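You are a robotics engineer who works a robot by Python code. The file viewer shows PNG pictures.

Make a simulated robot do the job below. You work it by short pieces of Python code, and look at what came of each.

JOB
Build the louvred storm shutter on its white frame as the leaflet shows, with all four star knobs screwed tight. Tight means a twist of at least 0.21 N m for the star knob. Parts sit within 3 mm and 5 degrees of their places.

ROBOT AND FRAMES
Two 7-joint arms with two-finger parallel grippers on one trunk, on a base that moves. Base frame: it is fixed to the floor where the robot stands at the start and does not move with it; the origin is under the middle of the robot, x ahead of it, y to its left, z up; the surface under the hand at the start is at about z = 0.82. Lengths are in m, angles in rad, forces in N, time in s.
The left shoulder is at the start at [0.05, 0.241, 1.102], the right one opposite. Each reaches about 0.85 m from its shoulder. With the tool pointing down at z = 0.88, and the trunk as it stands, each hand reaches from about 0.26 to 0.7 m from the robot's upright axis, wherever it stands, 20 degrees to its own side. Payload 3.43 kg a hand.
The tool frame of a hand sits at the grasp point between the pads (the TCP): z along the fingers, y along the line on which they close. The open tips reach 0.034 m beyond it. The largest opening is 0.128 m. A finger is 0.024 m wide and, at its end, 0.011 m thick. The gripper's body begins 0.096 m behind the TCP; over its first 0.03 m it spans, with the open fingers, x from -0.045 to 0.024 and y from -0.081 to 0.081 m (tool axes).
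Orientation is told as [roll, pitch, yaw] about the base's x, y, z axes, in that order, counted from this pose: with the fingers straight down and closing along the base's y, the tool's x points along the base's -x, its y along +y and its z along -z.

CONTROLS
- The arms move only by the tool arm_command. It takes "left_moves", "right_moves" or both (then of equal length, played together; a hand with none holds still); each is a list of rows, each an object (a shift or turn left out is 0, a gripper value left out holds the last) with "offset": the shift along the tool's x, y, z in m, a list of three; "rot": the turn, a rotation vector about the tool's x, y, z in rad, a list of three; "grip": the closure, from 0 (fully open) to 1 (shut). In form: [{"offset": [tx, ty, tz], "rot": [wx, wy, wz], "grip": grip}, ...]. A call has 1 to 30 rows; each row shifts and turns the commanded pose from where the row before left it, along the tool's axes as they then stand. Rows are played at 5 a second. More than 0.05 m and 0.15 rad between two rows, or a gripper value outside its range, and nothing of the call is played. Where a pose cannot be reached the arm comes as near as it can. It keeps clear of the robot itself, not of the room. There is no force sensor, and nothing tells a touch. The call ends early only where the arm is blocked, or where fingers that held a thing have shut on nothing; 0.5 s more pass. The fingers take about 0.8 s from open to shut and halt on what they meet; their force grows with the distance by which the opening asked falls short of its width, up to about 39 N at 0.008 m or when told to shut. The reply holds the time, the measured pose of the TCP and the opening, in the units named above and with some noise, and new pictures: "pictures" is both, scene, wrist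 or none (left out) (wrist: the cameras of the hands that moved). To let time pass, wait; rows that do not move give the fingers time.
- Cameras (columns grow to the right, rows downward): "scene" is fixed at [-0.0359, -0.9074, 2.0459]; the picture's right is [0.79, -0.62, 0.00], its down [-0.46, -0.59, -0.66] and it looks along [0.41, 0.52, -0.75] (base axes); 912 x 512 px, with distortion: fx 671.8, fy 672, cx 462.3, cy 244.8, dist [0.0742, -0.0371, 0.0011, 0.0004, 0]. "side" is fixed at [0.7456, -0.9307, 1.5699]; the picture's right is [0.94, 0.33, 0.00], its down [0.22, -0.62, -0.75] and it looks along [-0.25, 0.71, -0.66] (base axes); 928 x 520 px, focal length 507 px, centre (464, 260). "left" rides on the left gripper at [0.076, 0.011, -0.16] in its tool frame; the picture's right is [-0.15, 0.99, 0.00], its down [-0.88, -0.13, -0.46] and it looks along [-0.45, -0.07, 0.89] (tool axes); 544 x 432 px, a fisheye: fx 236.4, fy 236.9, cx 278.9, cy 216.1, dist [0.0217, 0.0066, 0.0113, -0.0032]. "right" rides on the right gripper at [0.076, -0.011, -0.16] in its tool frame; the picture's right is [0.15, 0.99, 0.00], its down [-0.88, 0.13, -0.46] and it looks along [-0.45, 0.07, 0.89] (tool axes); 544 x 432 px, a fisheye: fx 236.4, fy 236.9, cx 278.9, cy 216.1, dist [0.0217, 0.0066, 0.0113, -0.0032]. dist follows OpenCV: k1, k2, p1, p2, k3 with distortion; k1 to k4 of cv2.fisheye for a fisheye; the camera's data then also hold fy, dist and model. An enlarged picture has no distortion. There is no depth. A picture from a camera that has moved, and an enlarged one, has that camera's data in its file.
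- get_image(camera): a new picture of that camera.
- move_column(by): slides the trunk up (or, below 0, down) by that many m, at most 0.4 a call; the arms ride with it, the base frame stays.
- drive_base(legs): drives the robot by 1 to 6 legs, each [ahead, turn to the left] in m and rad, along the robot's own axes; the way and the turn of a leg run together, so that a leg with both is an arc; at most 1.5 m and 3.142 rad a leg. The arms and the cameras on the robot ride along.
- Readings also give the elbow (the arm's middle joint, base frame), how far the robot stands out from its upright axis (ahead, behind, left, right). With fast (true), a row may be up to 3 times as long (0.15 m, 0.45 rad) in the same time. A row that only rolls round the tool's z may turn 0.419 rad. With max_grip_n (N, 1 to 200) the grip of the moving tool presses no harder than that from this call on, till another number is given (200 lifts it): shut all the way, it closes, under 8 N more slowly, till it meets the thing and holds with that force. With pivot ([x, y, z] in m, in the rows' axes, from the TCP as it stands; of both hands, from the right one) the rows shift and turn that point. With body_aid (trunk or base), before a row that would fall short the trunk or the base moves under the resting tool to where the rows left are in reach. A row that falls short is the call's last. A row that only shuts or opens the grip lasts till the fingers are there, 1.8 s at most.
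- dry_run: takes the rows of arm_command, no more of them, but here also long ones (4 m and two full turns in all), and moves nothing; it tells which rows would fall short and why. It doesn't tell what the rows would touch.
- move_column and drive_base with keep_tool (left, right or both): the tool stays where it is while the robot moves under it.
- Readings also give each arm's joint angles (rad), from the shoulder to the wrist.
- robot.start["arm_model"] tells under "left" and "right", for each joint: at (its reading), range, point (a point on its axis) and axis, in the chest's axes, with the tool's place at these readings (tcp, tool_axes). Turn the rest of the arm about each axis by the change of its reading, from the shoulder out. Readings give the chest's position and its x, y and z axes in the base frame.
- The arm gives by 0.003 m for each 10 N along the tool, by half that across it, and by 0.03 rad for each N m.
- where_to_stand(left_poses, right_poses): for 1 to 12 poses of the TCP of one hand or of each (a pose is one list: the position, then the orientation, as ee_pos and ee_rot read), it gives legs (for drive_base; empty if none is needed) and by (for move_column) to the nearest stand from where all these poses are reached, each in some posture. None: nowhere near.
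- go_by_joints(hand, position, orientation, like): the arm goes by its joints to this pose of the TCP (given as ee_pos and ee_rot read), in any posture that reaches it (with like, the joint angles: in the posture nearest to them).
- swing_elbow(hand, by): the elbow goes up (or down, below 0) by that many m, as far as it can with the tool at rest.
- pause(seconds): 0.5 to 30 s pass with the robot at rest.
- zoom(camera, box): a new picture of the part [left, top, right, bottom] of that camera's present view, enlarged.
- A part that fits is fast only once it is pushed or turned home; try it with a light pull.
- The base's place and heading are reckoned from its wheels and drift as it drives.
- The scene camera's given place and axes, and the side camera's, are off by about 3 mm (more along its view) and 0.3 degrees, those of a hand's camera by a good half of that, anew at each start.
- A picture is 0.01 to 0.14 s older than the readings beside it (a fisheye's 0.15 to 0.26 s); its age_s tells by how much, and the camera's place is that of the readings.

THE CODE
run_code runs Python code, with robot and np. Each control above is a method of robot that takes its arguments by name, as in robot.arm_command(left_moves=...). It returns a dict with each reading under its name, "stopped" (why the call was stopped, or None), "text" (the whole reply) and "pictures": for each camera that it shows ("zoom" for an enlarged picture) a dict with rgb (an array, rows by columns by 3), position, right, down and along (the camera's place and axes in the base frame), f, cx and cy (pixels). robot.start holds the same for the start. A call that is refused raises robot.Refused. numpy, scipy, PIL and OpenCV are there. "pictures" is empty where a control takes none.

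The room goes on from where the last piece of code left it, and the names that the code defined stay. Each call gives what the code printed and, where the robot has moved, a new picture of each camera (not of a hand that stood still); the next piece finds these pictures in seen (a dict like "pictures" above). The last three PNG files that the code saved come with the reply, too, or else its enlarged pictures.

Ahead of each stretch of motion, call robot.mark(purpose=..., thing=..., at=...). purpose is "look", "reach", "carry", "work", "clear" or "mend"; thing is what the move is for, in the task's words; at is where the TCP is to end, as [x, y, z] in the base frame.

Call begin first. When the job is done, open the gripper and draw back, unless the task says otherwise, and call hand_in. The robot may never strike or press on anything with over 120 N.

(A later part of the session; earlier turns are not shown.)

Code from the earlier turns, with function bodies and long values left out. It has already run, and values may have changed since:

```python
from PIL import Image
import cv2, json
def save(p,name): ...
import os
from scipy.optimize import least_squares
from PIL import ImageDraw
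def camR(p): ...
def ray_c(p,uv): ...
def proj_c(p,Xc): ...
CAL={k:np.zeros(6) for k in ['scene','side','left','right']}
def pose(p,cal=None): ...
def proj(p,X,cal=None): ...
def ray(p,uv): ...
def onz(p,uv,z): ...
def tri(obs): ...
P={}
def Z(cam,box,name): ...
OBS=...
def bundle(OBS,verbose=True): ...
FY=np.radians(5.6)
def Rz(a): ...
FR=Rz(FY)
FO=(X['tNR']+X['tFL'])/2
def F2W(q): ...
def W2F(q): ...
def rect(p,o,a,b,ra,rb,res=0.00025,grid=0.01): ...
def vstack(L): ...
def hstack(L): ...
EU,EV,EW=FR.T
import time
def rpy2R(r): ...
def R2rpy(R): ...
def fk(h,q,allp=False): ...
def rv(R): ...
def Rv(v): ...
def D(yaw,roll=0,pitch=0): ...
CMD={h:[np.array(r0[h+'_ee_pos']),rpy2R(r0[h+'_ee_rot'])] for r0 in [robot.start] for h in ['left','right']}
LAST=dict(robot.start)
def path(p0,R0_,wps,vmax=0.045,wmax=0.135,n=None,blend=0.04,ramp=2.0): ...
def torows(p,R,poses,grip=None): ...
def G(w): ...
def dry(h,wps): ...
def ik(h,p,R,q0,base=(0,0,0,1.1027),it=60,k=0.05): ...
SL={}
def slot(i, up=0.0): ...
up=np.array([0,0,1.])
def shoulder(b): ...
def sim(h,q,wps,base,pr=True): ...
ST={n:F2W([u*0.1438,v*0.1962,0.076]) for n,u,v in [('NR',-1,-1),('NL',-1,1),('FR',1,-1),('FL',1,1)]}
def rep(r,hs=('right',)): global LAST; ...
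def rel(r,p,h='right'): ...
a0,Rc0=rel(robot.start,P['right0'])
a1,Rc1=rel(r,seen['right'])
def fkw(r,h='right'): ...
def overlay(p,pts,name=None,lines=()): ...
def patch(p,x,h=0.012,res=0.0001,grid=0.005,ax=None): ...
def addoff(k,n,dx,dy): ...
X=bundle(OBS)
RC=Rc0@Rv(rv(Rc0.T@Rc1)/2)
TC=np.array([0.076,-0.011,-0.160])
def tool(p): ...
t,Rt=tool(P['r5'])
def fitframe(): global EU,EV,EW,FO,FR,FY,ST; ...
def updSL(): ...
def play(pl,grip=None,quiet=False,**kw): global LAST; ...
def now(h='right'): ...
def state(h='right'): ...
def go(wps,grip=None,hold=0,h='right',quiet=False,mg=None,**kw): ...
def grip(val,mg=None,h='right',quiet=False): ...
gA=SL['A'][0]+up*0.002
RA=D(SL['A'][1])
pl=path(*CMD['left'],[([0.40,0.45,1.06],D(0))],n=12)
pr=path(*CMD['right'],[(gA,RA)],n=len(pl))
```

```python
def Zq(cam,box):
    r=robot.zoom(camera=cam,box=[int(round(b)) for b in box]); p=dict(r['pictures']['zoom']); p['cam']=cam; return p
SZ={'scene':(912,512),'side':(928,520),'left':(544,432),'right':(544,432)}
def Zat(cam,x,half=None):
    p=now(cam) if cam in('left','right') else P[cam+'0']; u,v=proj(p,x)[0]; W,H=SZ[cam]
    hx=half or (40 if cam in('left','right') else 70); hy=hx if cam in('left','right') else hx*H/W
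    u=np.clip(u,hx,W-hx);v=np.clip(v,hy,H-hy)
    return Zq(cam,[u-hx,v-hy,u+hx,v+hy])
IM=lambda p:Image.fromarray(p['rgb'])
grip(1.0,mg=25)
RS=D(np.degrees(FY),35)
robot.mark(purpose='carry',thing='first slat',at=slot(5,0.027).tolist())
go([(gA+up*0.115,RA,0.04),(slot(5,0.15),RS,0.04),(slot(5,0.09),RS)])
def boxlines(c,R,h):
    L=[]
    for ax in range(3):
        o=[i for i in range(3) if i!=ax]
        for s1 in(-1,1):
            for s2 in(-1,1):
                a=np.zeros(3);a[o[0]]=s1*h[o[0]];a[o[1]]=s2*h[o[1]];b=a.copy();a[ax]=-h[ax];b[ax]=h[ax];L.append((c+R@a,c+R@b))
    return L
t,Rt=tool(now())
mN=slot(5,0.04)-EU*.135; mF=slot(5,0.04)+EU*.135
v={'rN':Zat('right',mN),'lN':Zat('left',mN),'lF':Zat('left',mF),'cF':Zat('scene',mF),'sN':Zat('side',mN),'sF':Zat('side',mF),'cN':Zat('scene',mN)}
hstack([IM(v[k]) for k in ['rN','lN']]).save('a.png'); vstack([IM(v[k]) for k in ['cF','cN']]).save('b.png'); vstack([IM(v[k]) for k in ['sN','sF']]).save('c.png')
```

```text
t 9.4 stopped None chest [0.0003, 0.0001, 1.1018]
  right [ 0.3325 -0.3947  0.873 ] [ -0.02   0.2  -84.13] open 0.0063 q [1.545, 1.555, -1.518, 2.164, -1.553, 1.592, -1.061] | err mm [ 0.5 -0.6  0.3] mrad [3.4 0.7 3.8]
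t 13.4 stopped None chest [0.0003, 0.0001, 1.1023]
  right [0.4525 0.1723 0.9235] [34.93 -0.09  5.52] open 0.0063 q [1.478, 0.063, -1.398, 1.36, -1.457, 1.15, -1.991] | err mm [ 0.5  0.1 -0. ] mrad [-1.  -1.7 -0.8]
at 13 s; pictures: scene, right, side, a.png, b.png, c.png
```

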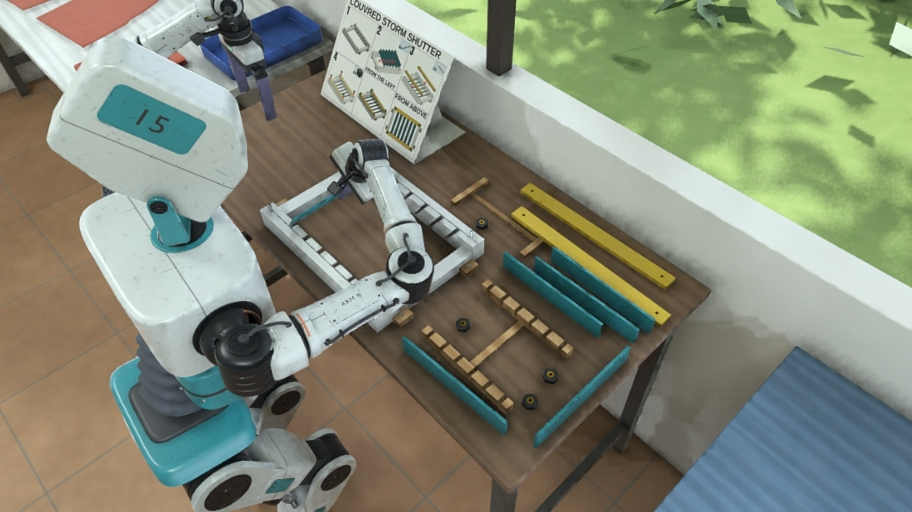

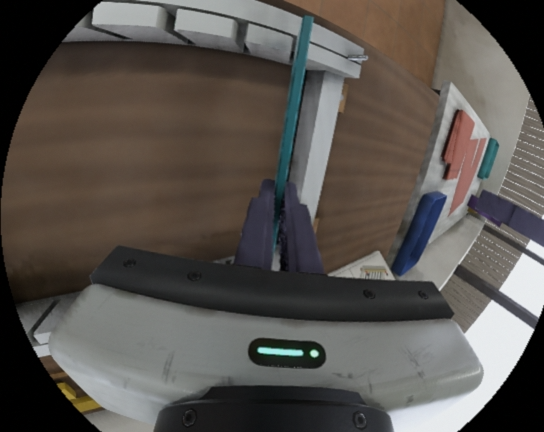

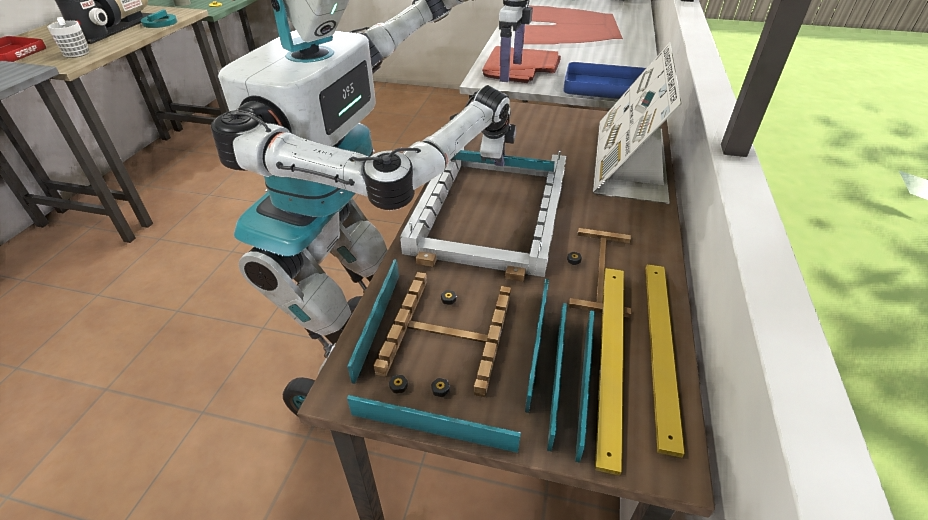

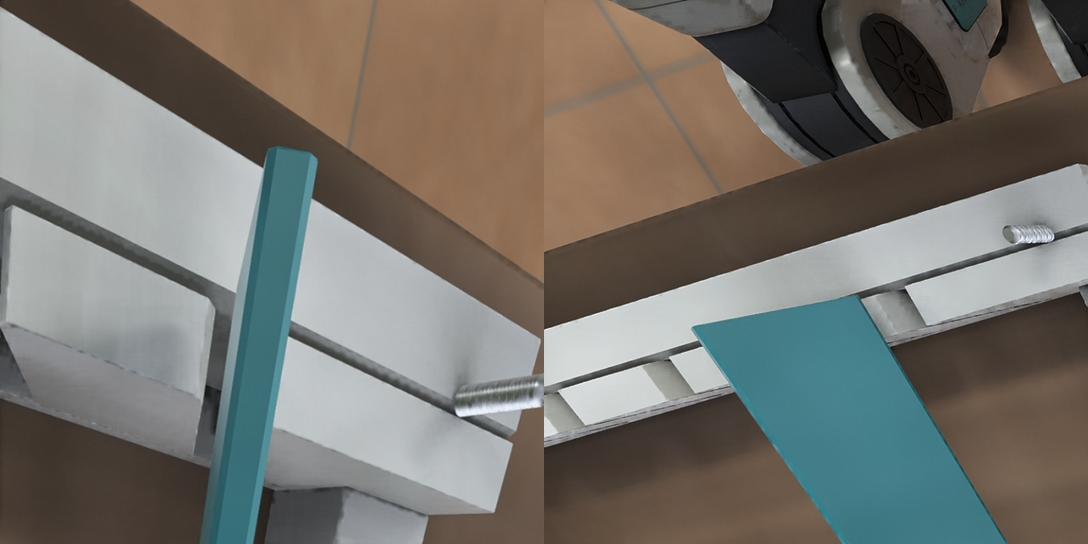

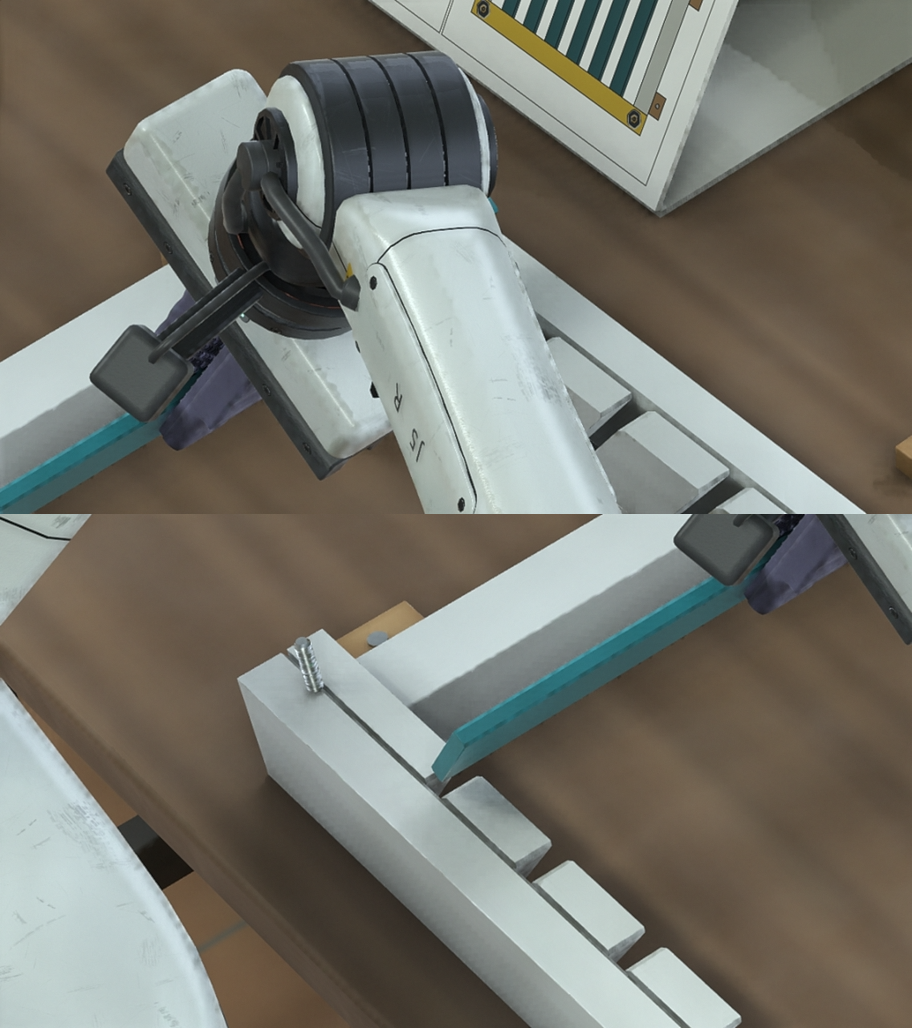

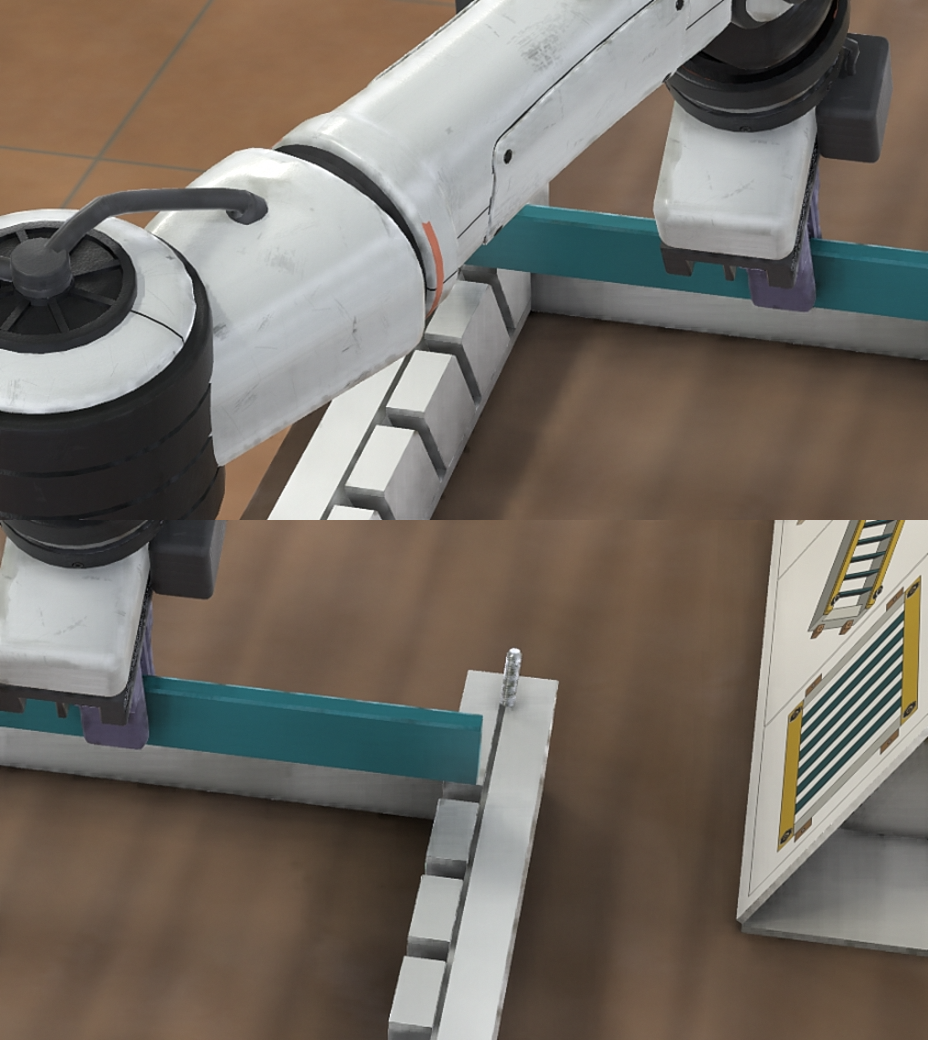

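```python
def frame_edges():
    E=[];w=.052   # (a,b,inward dir on the top face)
    bl=[-.2203]+[x+.056*i for i in range(6) for x in(-.1638,-.1503)]+[.2203]
    def rectE(u0,u1,v0,v1):
        u0,u1=sorted((u0,u1))
        return [([u0,v0,w],[u0,v1,w],[1,0,0]),([u1,v0,w],[u1,v1,w],[-1,0,0]),([u0,v0,w],[u1,v0,w],[0,1,0]),([u0,v1,w],[u1,v1,w],[0,-1,0])]
    for s in(-1,1):
        E+=rectE(s*.143,s*.1625,-.2203,.2203)
        for j in range(7): E+=rectE(s*.125,s*.141,bl[2*j],bl[2*j+1])
    return [(np.array(a),np.array(b),np.array(c,float)) for a,b,c in E]
FE=frame_edges()
def flines(): return [(F2W(a),F2W(b)) for a,b,c in FE]
def ov(p,L,crop=None,s=2):
    I=IM(p); I=I.resize((I.width*s,I.height*s),Image.BICUBIC); d=ImageDraw.Draw(I)
    o,R=pose(p)
    for a,b in L:
        W=np.linspace(a,b,12); W=W[((W-o)@R)[:,2]>0.02]
        if len(W)>1: d.line([tuple((x+.5)*s-.5) for x in proj(p,W)],fill='red')
    if crop is not None:
        u,v_=proj(p,crop[0])[0]*s; h=crop[1]; I=I.crop((int(u-h),int(v_-h),int(u+h),int(v_+h)))
    return I
SH=[.1395,.0035,.025]
L=flines()+boxlines(t+Rt@[0.0006,0,0.0273],Rt,SH)
hstack([ov(v[k],L,(mN+up*.01,330)) for k in ['rN','lN']]).save('a.png')
hstack([ov(v[k],L,(m,230),3 if k!='lF' else 2) for k,m in [('cN',mN),('sF',mF),('lF',mF)]]).save('b.png')
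```

```text
at 13 s; pictures: a.png, b.png
```

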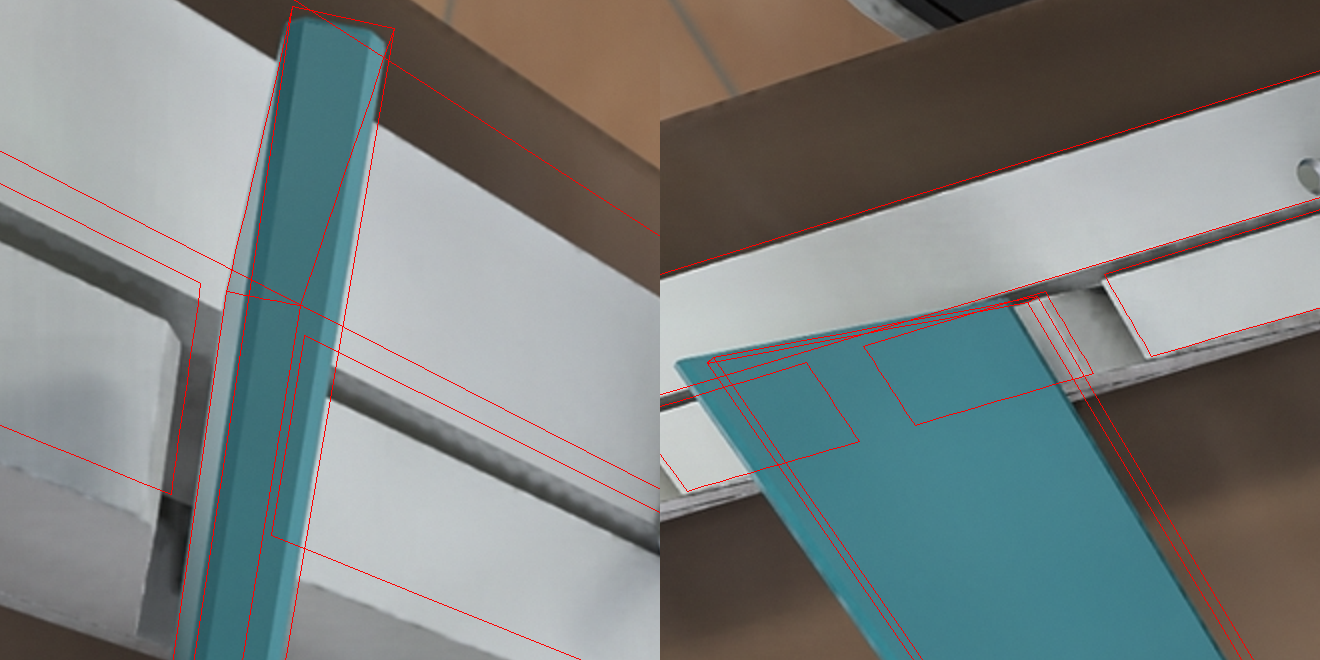

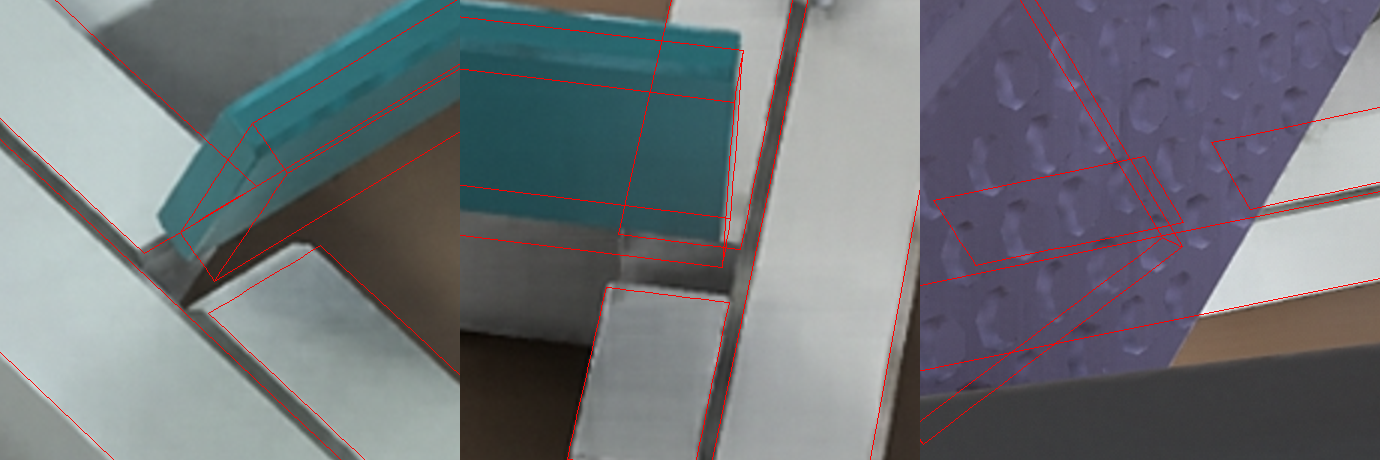

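```python
from scipy.ndimage import map_coordinates, gaussian_filter
def gray(p):
    if 'g' not in p: p['g']=gaussian_filter(p['rgb'].astype(float),(0.8,0.8,0))
    return p['g']
def samp(p,uv):
    g=gray(p); return np.stack([map_coordinates(g[...,c],[uv[...,1],uv[...,0]],order=1,mode='nearest') for c in range(3)],-1)
def white(c): return (c.min(-1)>110)&((c.max(-1)-c.min(-1))<0.14*c.max(-1))
def edge_samples(E,step=0.004,trim=0.0025):
    Q=[];T=[];N=[]
    for a,b,c in E:
        l=np.linalg.norm(b-a);d=(b-a)/l
        for s in np.linspace(trim,l-trim,max(4,int(l/step))): Q.append(a+d*s);T.append(d);N.append(c)
    return np.array(Q),np.array(T),np.array(N)
FS=edge_samples(FE)
def find_edges(p,W,T,N,rng,test=white,chan=lambda c:c.mean(-1),thr=3.0):
    """W,T,N world; edge where chan falls going outward. returns idx, uv, normal, px/m"""
    o,R=pose(p); ok=((W-o)@R)[:,2]>0.02
    uv=proj(p,W);t=proj(p,W+T*1e-4)-uv;t/=np.linalg.norm(t,axis=1)[:,None];n=np.c_[-t[:,1],t[:,0]]
    k=((proj(p,W+N*1e-4)-uv)*n).sum(1)/1e-4; n*=np.sign(k)[:,None];k=np.abs(k)
    H,Wd=p['rgb'].shape[:2]; ok&=(uv[:,0]>6)&(uv[:,0]<Wd-7)&(uv[:,1]>6)&(uv[:,1]<H-7)
    out=[]
    for i in np.where(ok)[0]:
        r=max(2.5,rng*k[i]); s=np.arange(-r-.5,r+.5,.25); c=samp(p,uv[i]+s[:,None]*n[i]); g=np.gradient(chan(c),.25)
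        j=np.argmax(g)
        if j<2 or j>len(s)-3 or g[j]<thr: continue
        a,b=max(0,j-5),min(len(s),j+6); w=np.clip(g[a:b]-g[j]*.5,0,None); s0=(s[a:b]*w).sum()/w.sum()
        if not test(samp(p,uv[i]+(s0+np.array([[2.5],[4.]]))*n[i])).all(): continue
        out.append((i,*(uv[i]+s0*n[i]),*n[i],k[i]))
    return np.array(out).reshape(-1,6)
def fit_model(ps,S,o0,R0_,sig,rngs=(0.002,0.001,0.0006),x0=None,**kw):
    """rigid fit: W=o0+x[:3]+Rv(x[3:])@R0_@Q"""
    Q,T,N=S; x=np.zeros(6) if x0 is None else np.array(x0,float)
    for rng in rngs:
        R=Rv(x[3:])@R0_; ms=[find_edges(p,o0+x[:3]+Q@R.T,T@R.T,N@R.T,rng,**kw) for p in ps]
        def f(x):
            R=Rv(x[3:])@R0_; r=[((proj(p,o0+x[:3]+Q[m[:,0].astype(int)]@R.T)-m[:,1:3])*m[:,3:5]).sum(1) for p,m in zip(ps,ms) if len(m)]
            r=np.concatenate(r); fs=max(0.7,rng*700); r=np.sign(r)*fs*np.sqrt(np.log1p((r/fs)**2))
            return np.r_[r,x/sig]
        s=least_squares(f,x,x_scale=1e-3); x=s.x
    print('  fit n',[len(m) for m in ms],'med px',round(np.median(np.abs(s.fun[:-6])),2),'x',np.round(x*1000,2))
    return x
SIG=np.array([.005]*3+[.01]*3)
pts=[F2W([u,vv,.052]) for u in(-.14,.14) for vv in(-.16,0,.16)]
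for cam in ['scene','side','left']:
    ps=[Zat(cam,x) for x in pts]; print(cam); fit_model(ps,FS,FO,FR,np.array([.002]*3+[.002]*3))
RB=[[60,0,180,110],[160,0,280,110],[270,0,390,110],[10,250,110,350],[180,215,270,300],[290,200,380,300]]
pr=[Zq('right',b) for b in RB]
print(tool(pr[0])[0],t)
vstack([hstack([ov(p,flines(),s=1) for p in pr[:3]]),hstack([ov(p,flines(),s=1) for p in pr[3:]])]).save('a.png')
```

```text
scene
  fit n [126, 275, 210, 236, 269, 125] med px 0.46 x [-1.12 -0.49  1.77  1.81 -0.81  0.95]
side
  fit n [234, 258, 133, 187, 271, 189] med px 0.45 x [ 0.41 -0.72  1.12  1.73 -0.89  0.3 ]
left
  fit n [589, 279, 135, 150, 110, 93] med px 0.39 x [ 0.88 -1.81 -0.35 -0.04  0.8   1.16]
[0.4525 0.1723 0.9235] [0.4525 0.1723 0.9235]
at 13 s; pictures: a.png
```

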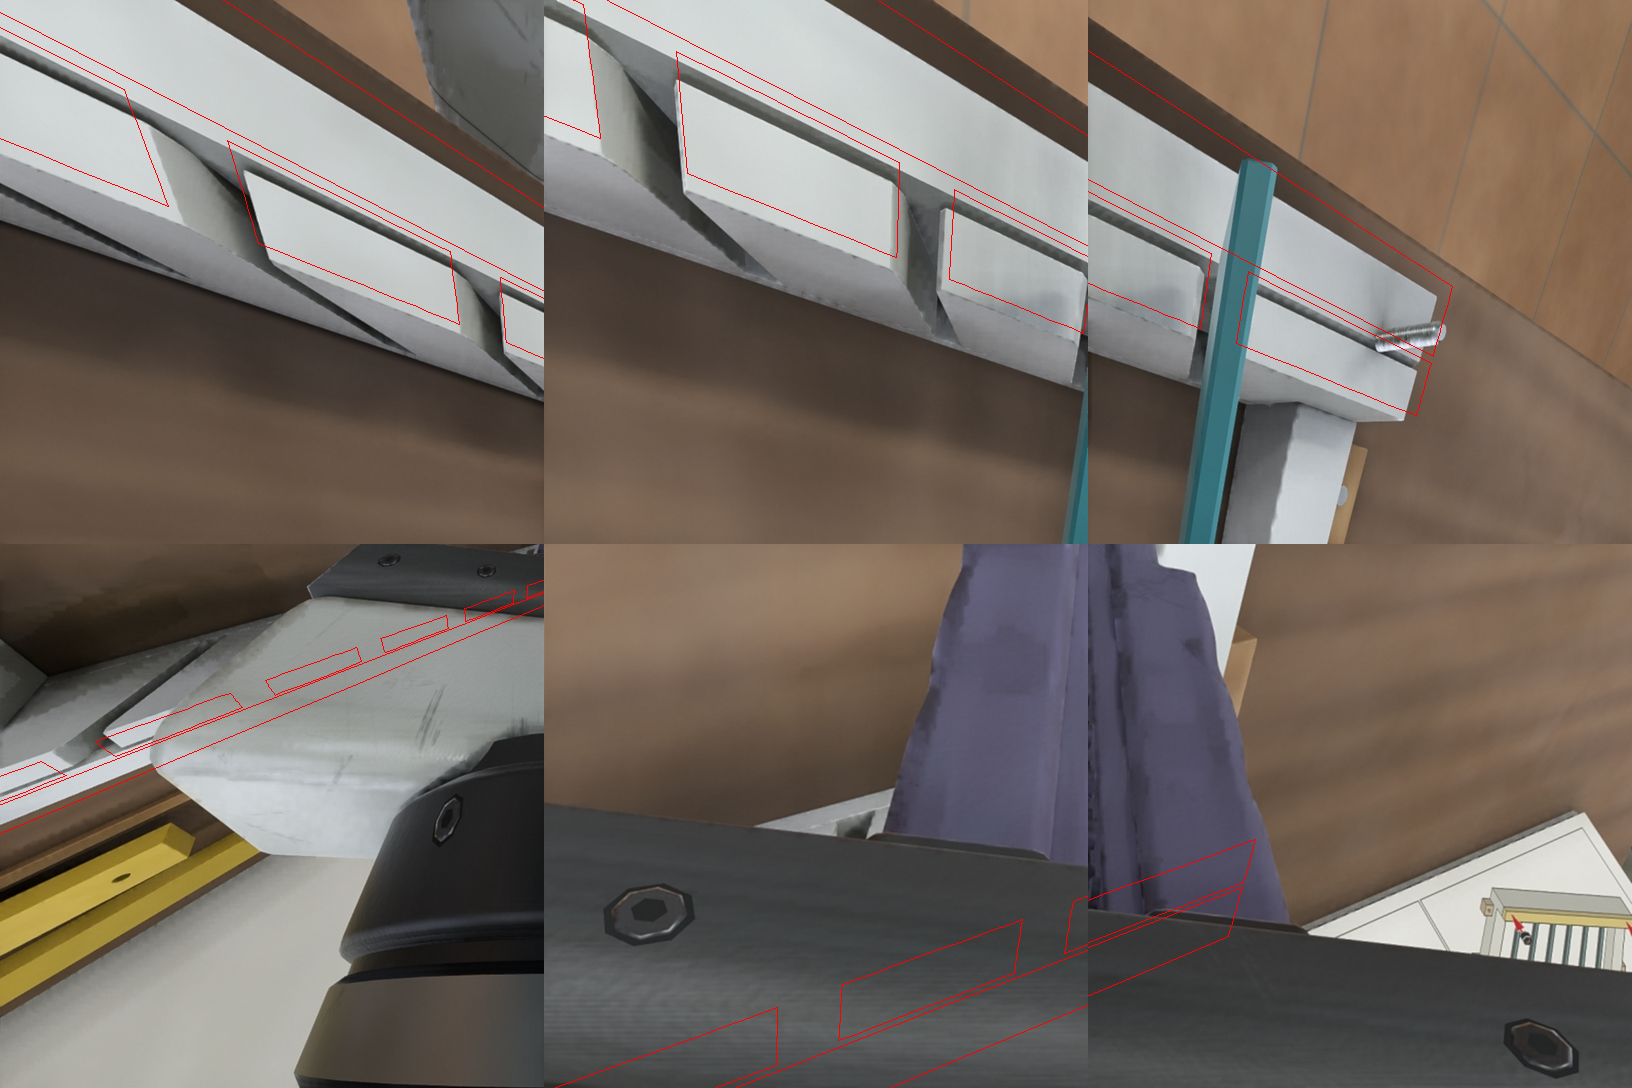

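```python
print(LAST['text']); print(fkw(LAST)[0])
x=fit_model(pr[:4],FS,FO,FR,SIG,x0=[0,0,-0.005,0,0,0])
def fl2(x): 
    R=Rv(x[3:])@FR; return [(FO+x[:3]+R@a,FO+x[:3]+R@b) for a,b,c in FE]
vstack([hstack([ov(p,fl2(x),s=1) for p in pr[:2]]),hstack([ov(p,fl2(x),s=1) for p in pr[2:4]])]).save('a.png')
Rx=Rv(x[3:]); print('true tcp',FO+Rx.T@(t-FO-x[:3]),np.degrees(R2rpy(Rx.T@Rt)))
```

```text
time: 13.4
left_ee_pos: [0.3993, 0.4511, 1.06]
left_ee_rot: [-0.001, 0.001, 0.0]
left_opening: 0.128
left_joint angles: [2.206, 1.269, -1.73, 1.607, -1.356, 2.012, -2.77]
left_elbow: [0.1406, 0.5331, 1.1662]
right_ee_pos: [0.4518, 0.1733, 0.9232]
right_ee_rot: [0.609, 0.001, 0.093]
right_opening: 0.0063
right_joint angles: [1.478, 0.063, -1.398, 1.36, -1.457, 1.15, -1.991]
right_elbow: [0.358, -0.2386, 1.0767]
right joints allow a turn about the tool's z of: [5.76, -0.873]
trunk travel left (down, up): [-0.273, 0.128]
robot x, y, heading: [0.0032, 0.0011, -0.004]
stands out: [0.509, 0.28, 0.589, 0.302]
chest position: [0.0003, 0.0001, 1.1023]
chest axes: [[1.0, 0.0, 0.0], [0.0, 1.0, 0.0], [0.0, 0.0, 1.0]]
[0.4509 0.1728 0.9238]
  fit n [86, 98, 108, 47] med px 0.48 x [  0.83   0.49  -6.39   2.45 -16.11  -1.46]
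true tcp [0.4533 0.1721 0.9298] [34.8838  0.839   5.5992]
at 13 s; pictures: a.png
```

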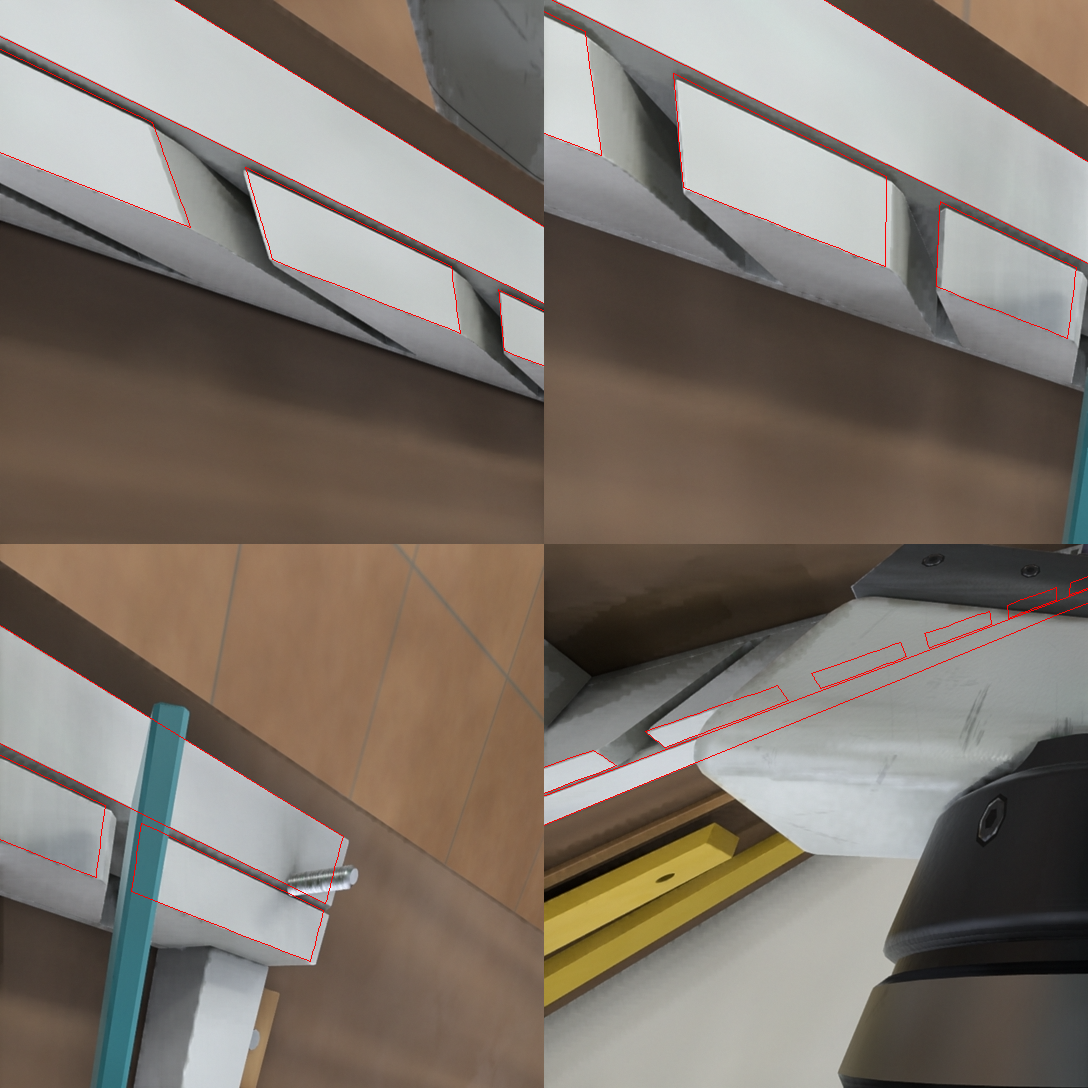

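```python
LAST=robot.pause(seconds=0.5); t,Rt=state()
pr=[Zq('right',b) for b in RB[:4]]
x=fit_model(pr,FS,FO,FR,SIG,x0=[0,0,-0.005,0,0,0])
vstack([hstack([ov(p,flines(),s=1) for p in pr[:2]]),hstack([ov(p,flines(),s=1) for p in pr[2:4]])]).save('a.png')
Rx=Rv(x[3:]); print('true tcp',FO+Rx.T@(t-FO-x[:3]),np.degrees(R2rpy(Rx.T@Rt)))
```

```text
right [0.4524 0.172  0.9236] [34.91 -0.09  5.51] open 0.0063 q [1.48, 0.065, -1.398, 1.361, -1.459, 1.152, -1.99] | err mm [ 0.4 -0.2  0.1] mrad [-1.4 -1.7 -0.8]
  fit n [77, 89, 116, 9] med px 0.59 x [-0.04 -0.33 -4.45 12.   -8.85 -3.08]
true tcp [0.4531 0.1736 0.9271] [34.2746  0.4852  5.6881]
at 14 s; pictures: scene, side, a.png
```

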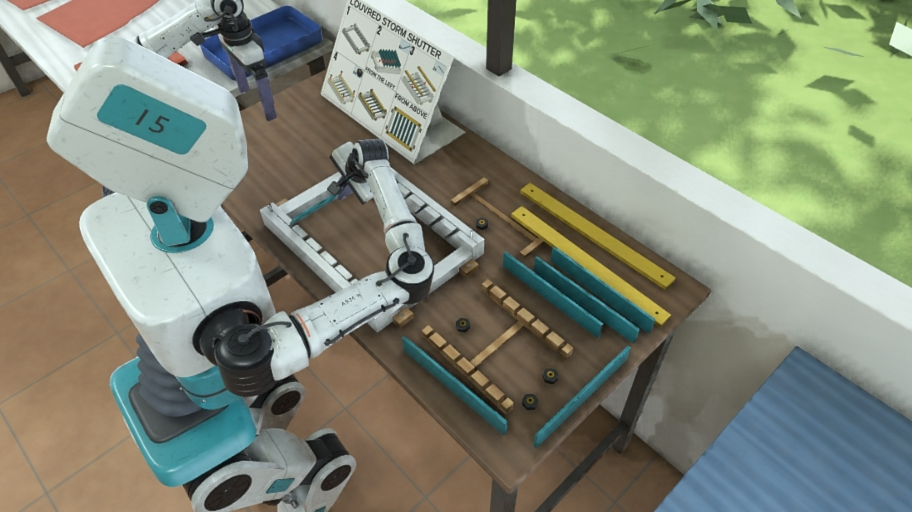

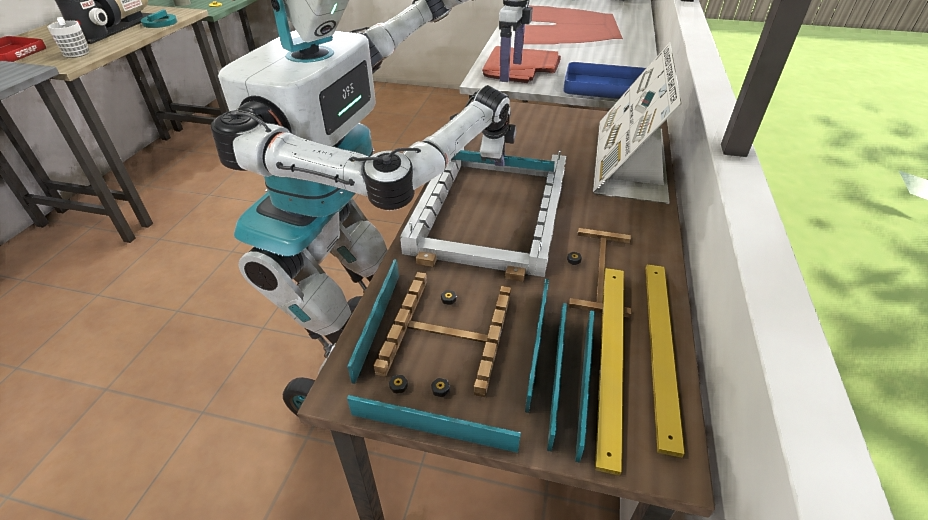

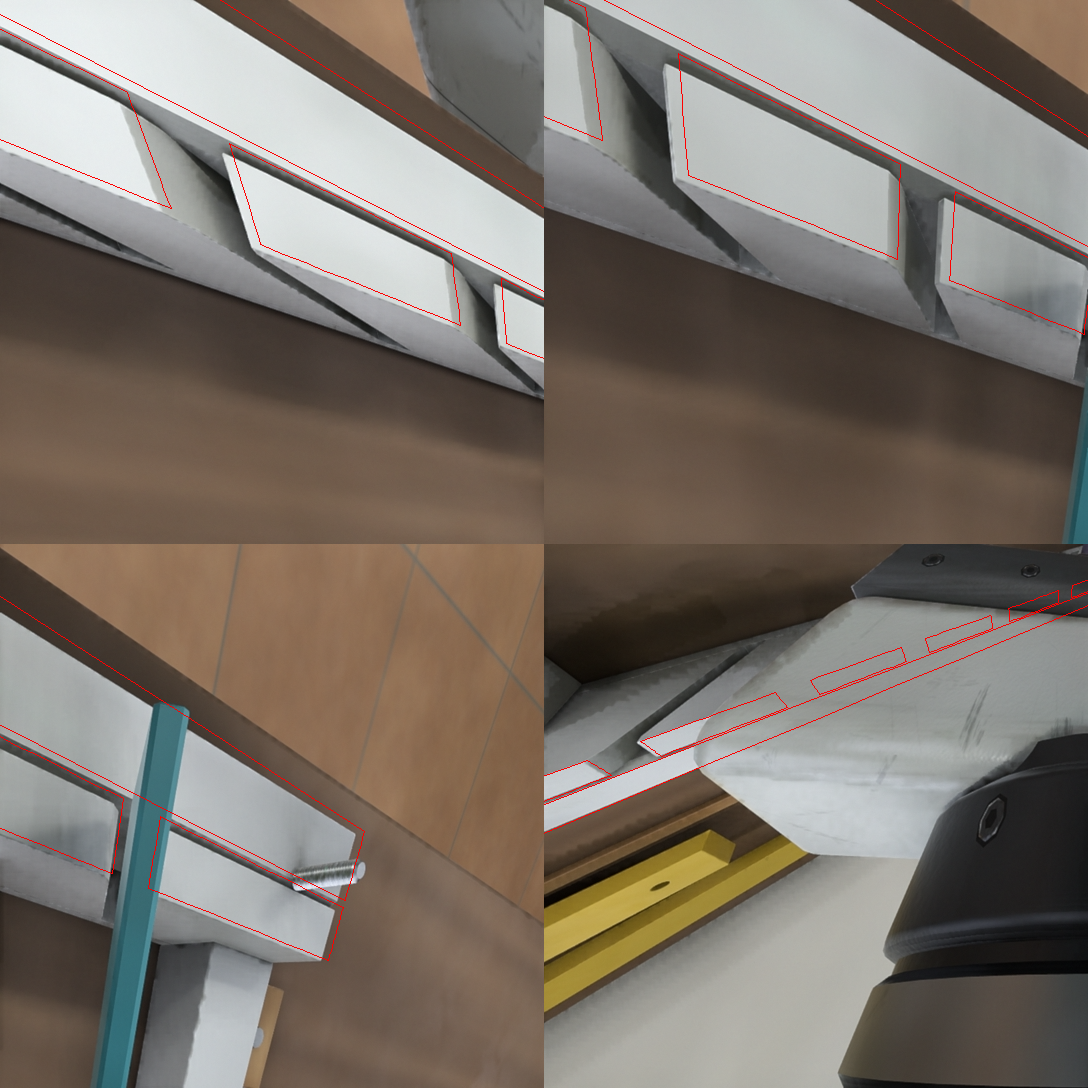

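```python
x=fit_model(pr,FS,FO,FR,SIG,x0=[0,-0.002,-0.001,0,0,0],rngs=(0.003,0.002,0.001,0.0006))
Rx=Rv(x[3:]); tt,Rtt=FO+Rx.T@(t-FO-x[:3]),Rx.T@Rt; print('true tcp',tt,np.degrees(R2rpy(Rtt)),'vs want (tool axes, mm)',RS.T@(tt-slot(5,.09))*1000)
vstack([hstack([ov(p,fl2(x),s=1) for p in pr[:2]]),hstack([ov(p,fl2(x),s=1) for p in pr[2:4]])]).save('a.png')
v={'rN':Zat('right',mN),'lN':Zat('left',mN),'sF':Zat('side',mF),'cN':Zat('scene',mN)}
L=flines()+boxlines(tt+Rtt@[0.0006,0,0.0273],Rtt,SH)
hstack([ov(v[k],L,(m,230),3 if k!='lN' else 2) for k,m in [('cN',mN),('sF',mF),('lN',mN+up*.01)]]).save('b.png')
L=flines()+boxlines(t+Rt@[0.0006,0,0.0273],Rt,SH)
hstack([ov(v[k],L,(m,230),3 if k!='lN' else 2) for k,m in [('cN',mN),('sF',mF),('lN',mN+up*.01)]]).save('c.png')
```

```text
fit n [84, 89, 106, 46] med px 0.48 x [  0.78  -1.78  -2.65   2.35 -14.41   1.02]
true tcp [0.4532 0.1741 0.9262] [34.8541  0.7482  5.4546] vs want (tool axes, mm) [-1.4346  2.9219 -1.2097]
at 14 s; pictures: a.png, b.png, c.png
```

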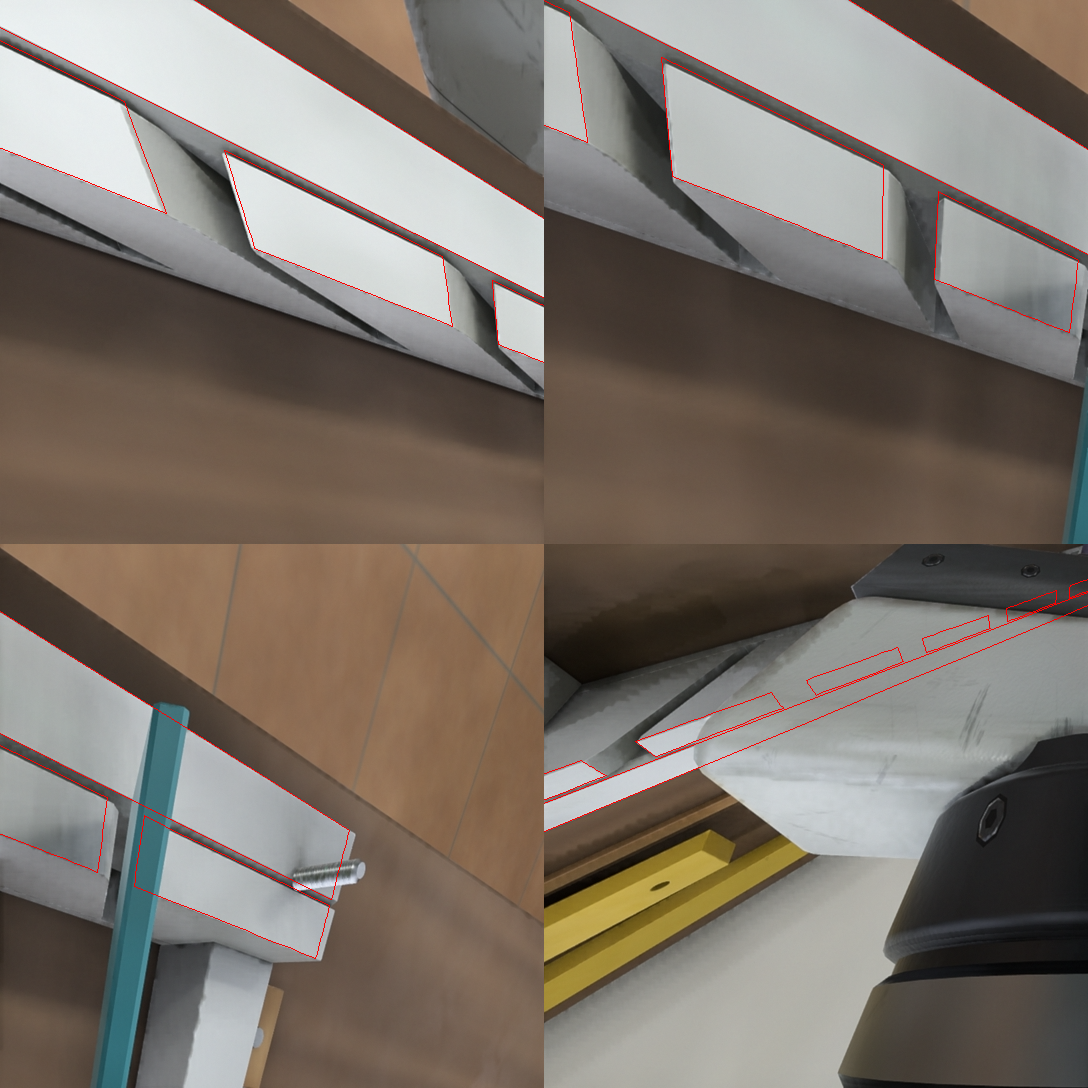

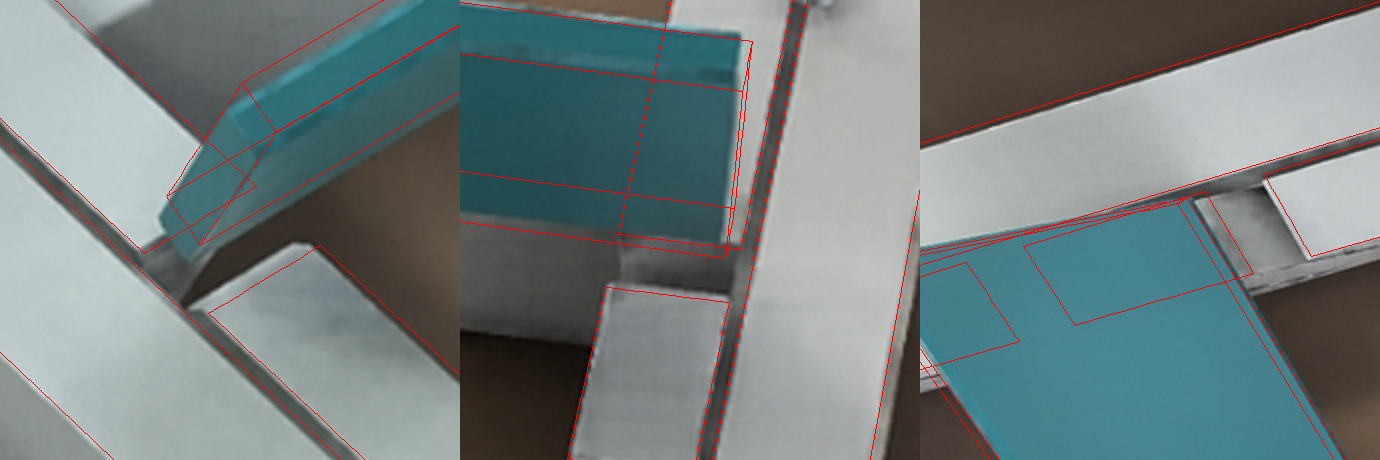

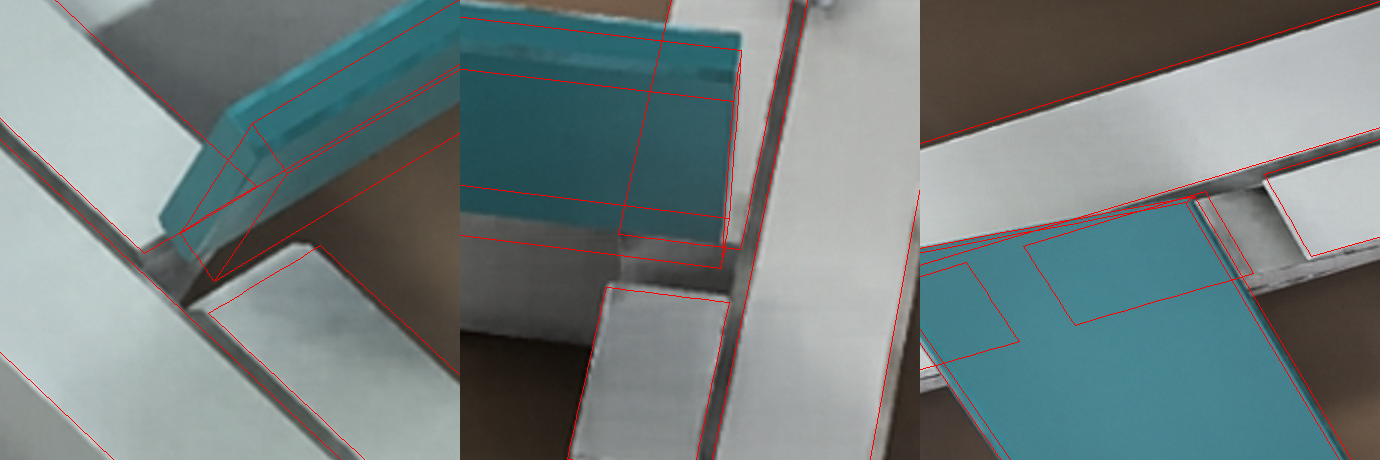

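```python
PN=['ui','ub','uc','uo','ve','a0','b0','pitch','h','hr','vr','s0','s1','tan']
PV=np.array([.125,.141,.143,.1625,.2203,-.1638,-.1503,.056,.052,.030,.185,-.1448,-.1352,.700])
def fedges(pv):
    ui,ub,uc,uo,ve,a0,b0,pt,h,hr,vr,s0,s1,tn=pv; E=[]
    bl=[-ve]+[x+pt*i for i in range(6) for x in(a0,b0)]+[ve]; Zn=[0,0,1]
    def rE(u0,u1,v0,v1,w):
        if u0>u1:u0,u1=u1,u0
        return [([u0,v0,w],[u0,v1,w],[1,0,0],Zn),([u1,v0,w],[u1,v1,w],[-1,0,0],Zn),([u0,v0,w],[u1,v0,w],[0,1,0],Zn),([u0,v1,w],[u1,v1,w],[0,-1,0],Zn)]
    for s in(-1,1):
        E+=rE(s*uc,s*uo,-ve,ve,h)
        for j in range(7): E+=rE(s*ui,s*ub,bl[2*j],bl[2*j+1],h)
        E+=[([s*ui,-vr,0],[s*ui,vr,0],Zn,[-s,0,0]),([s*uo,-ve,0],[s*uo,ve,0],Zn,[s,0,0])]
        E+=[([-ui,s*vr,hr],[ui,s*vr,hr],[0,s,0],Zn),([-ui,s*ve,hr],[ui,s*ve,hr],[0,-s,0],Zn),([-ui,s*vr,0],[ui,s*vr,0],Zn,[0,-s,0]),([-.075,s*ve,0],[.075,s*ve,0],Zn,[0,s,0])]
        for i in range(6):
            for sv,dr in((s0,-1),(s1,1)):
                E.append(([s*ui,sv+pt*i-tn*(.008-.0285),.008],[s*ui,sv+pt*i-tn*(.048-.0285),.048],[0,dr,0],[-s,0,0]))
    return np.array(E,float)
E0=fedges(PV); EI=[];ET=[]
for i,e in enumerate(E0):
    l=np.linalg.norm(e[1]-e[0]); n=max(4,int(l/0.006)); EI+=[i]*n; ET+=list(np.linspace(.0025/l,1-.0025/l,n))
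EI=np.array(EI);ET=np.array(ET)[:,None]
def fQ(pv): E=fedges(pv)[EI]; return E[:,0]*(1-ET)+E[:,1]*ET
FT=(E0[:,1]-E0[:,0])[EI];FT/=np.linalg.norm(FT,axis=1)[:,None];FN=E0[EI,2];FF=E0[EI,3]
BOX=[([.1255,-.22,0],[.162,.22,.0515]),([-.162,-.22,0],[-.1255,.22,.0515]),([-.125,.1855,0],[.125,.22,.0295]),([-.125,-.22,0],[.125,-.1855,.0295])]
XOCC=[]   # extra occluders (centre,R,half) in frame coords
def hit(Q,o,lo,hi):
    d=o-Q; d=np.where(np.abs(d)<1e-9,1e-9,d); a=(np.array(lo)-Q)/d;b=(np.array(hi)-Q)/d
    t0=np.minimum(a,b).max(1);t1=np.maximum(a,b).min(1); return (t1>np.maximum(t0,0))&(t0<1)
def fvis(o,Q):
    d=o-Q;d/=np.linalg.norm(d,axis=1)[:,None]; ok=(d*FF).sum(1)>0.12
    for lo,hi in BOX: ok&=~hit(Q+FF*.001,o,lo,hi)
    for c,R,h in XOCC: ok&=~hit((Q-c)@R,(o-c)@R,-np.array(h),np.array(h))
    return np.where(ok)[0]
def handmask(p,W):
    if p['cam'] in('scene','side'): return np.ones(len(W),bool)
    o,R=pose(p); c=(W-o)@R; uv=proj_c(P[p['cam']+'0'],c); u=uv[:,0] if p['cam']=='right' else 558-uv[:,0]
    return ~((u>45)&(u<487)&(uv[:,1]>np.interp(u,[45,85,115,280,440,487],[330,265,240,266,276,350])))
def fmeas(p,rng,x=np.zeros(6),pv=None):
    Q=fQ(PV if pv is None else pv); R=Rv(x[3:])@FR;o0=FO+x[:3]; ix=fvis((pose(p)[0]-o0)@R,Q); ix=ix[handmask(p,o0+Q[ix]@R.T)]
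    m=find_edges(p,o0+Q[ix]@R.T,FT[ix]@R.T,FN[ix]@R.T,rng,test=lambda c:(c.min(-1)>75)&((c.max(-1)-c.min(-1))<0.15*c.max(-1)),thr=5)
    m[:,0]=ix[m[:,0].astype(int)]; return m
def pose(p,cal=None):
    cal=cal or CAL; c=cal[p['cam']]+(cal[p['grp']] if 'grp' in p else 0)
    if 'R' not in p: p['R']=camR(p)
    R=p['R']; return np.array(p['position'])+R@c[:3], R@cv2.Rodrigues(c[3:].copy())[0]
for p in pr: p['grp']='g1'
CAL['g1']=np.zeros(6)
# start value from the rigid fit
o,Rr=pose(pr[0]); o2=FO+Rx.T@(o-FO-x[:3]); CAL['g1']=np.r_[Rr.T@(o2-o),rv(Rr.T@Rx.T@Rr)]
pl2=[Zat('left',x_,45) for x_ in pts]
for p in pl2: p['grp']='g2'
CAL['g2']=np.zeros(6)
for k in['r6','r7','r8']: P[k]['grp']='g3'
CAL['g3']=np.zeros(6)
PS=[P[k] for k in['s1','s2','s3','s8','s9','c1','c6','c7','c10','l1','l2','l3','l4','l5','l6','r1','r5','r6','r8']]+pr+pl2
names=list(OBS)
def bundle2(rng):
    global X,PV
    cams=list(CAL); nc=6*len(cams); ms=[fmeas(p,rng) for p in PS]; PV0=np.array([.125,.141,.143,.1625,.2203,-.1638,-.1503,.056,.052,.030,.185,-.1448,-.1352,.700])
    sig={c:(np.array([.003,.003,.006,.005,.005,.005]) if c in('scene','side') else np.array([.002,.002,.003,.004,.004,.004])) for c in cams}
    byp={}
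    for i,n in enumerate(names):
        for a,u,v_ in OBS[n]: byp.setdefault(a,[]).append((i,u,v_))
    byp={a:np.array(l) for a,l in byp.items()}
    def f(z):
        cal={c:z[6*i:6*i+6] for i,c in enumerate(cams)}; pv=z[nc:nc+14]; XX=z[nc+14:].reshape(-1,3); W=F2W(fQ(pv))
        r1=np.concatenate([((proj(p,W[m[:,0].astype(int)],cal)-m[:,1:3])*m[:,3:5]).sum(1) for p,m in zip(PS,ms) if len(m)]); fs=max(.7,rng*700); r1=np.sign(r1)*fs*np.sqrt(np.log1p((r1/fs)**2))*0.6
        r2=np.concatenate([(proj(P[a],XX[l[:,0].astype(int)],cal)-l[:,1:]).ravel() for a,l in byp.items()])
        zz=lambda L:(lambda a:(a-a.mean())/.0003)(np.array([XX[names.index(n),2] for n in L]))
        return np.r_[r1,r2,zz(['kA','kB','kC','kD']),zz(['b2L','b2R']),zz([n for n in names if n[1]=='_'])/2,np.concatenate([cal[c]/sig[c] for c in cams]),(pv-PV0)/np.r_[[.002]*7,.00005,[.002]*5,.05]]
    s=least_squares(f,np.r_[np.concatenate([CAL[c] for c in cams]),PV,np.concatenate([X[n] for n in names])],x_scale=1e-3,max_nfev=8)
    for i,c in enumerate(cams): CAL[c]=s.x[6*i:6*i+6]
    PV=s.x[nc:nc+14]; X=dict(zip(names,s.x[nc+14:].reshape(-1,3))); n=sum(map(len,ms)); print(n,np.median(np.abs(s.fun[:n]))/.6,[len(m) for m in ms])
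t0=time.time()
for rng in(.002,.001,.0007): bundle2(rng); print(time.time()-t0)
for c in CAL: print(c,CAL[c]*1000)
print(dict(zip(PN,np.round(PV*1000,2).tolist())))
```

```text
6609 0.19117948296149087 [349, 663, 215, 538, 366, 331, 252, 293, 322, 193, 221, 194, 81, 80, 123, 172, 138, 12, 211, 125, 133, 100, 39, 629, 277, 136, 198, 149, 69]
5.247615575790405
6582 0.1642068126385934 [346, 660, 205, 537, 353, 333, 256, 294, 309, 195, 216, 195, 78, 78, 124, 172, 141, 12, 207, 123, 133, 117, 40, 624, 275, 138, 201, 151, 69]
9.38036036491394
6599 0.1633953186878162 [346, 660, 209, 537, 359, 333, 257, 291, 309, 194, 216, 195, 78, 78, 124, 172, 143, 12, 212, 124, 135, 116, 40, 624, 275, 140, 201, 150, 69]
13.39989686012268
scene [-0.0171 -0.7548  5.3832 -3.2654 -0.8419  2.1769]
side [ 0.0292 -0.136  -0.1283  0.9263 -2.8794  0.9244]
left [ 2.2969  0.5768  2.7608 -1.3657 -0.7043  0.2254]
right [ 2.1544  0.2096  0.2807  0.4343  0.8191 -2.7343]
g1 [ 2.0254 -0.3525  0.1052  3.2217 -2.8552  2.8426]
g2 [ 0.5216 -1.1953 -0.241  -1.2164  0.5641 -0.3681]
g3 [-0.412  -0.5592 -0.9806 -0.2098 -0.0455 -0.6709]
{'ui': 125.12, 'ub': 140.56, 'uc': 143.04, 'uo': 162.05, 've': 220.07, 'a0': -163.12, 'b0': -149.81, 'pitch': 56.02, 'h': 51.58, 'hr': 29.26, 'vr': 185.26, 's0': -145.0, 's1': -135.47, 'tan': 699.07}
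at 14 s; pictures: 144_zoom.png, 146_zoom.png, 148_zoom.png
```

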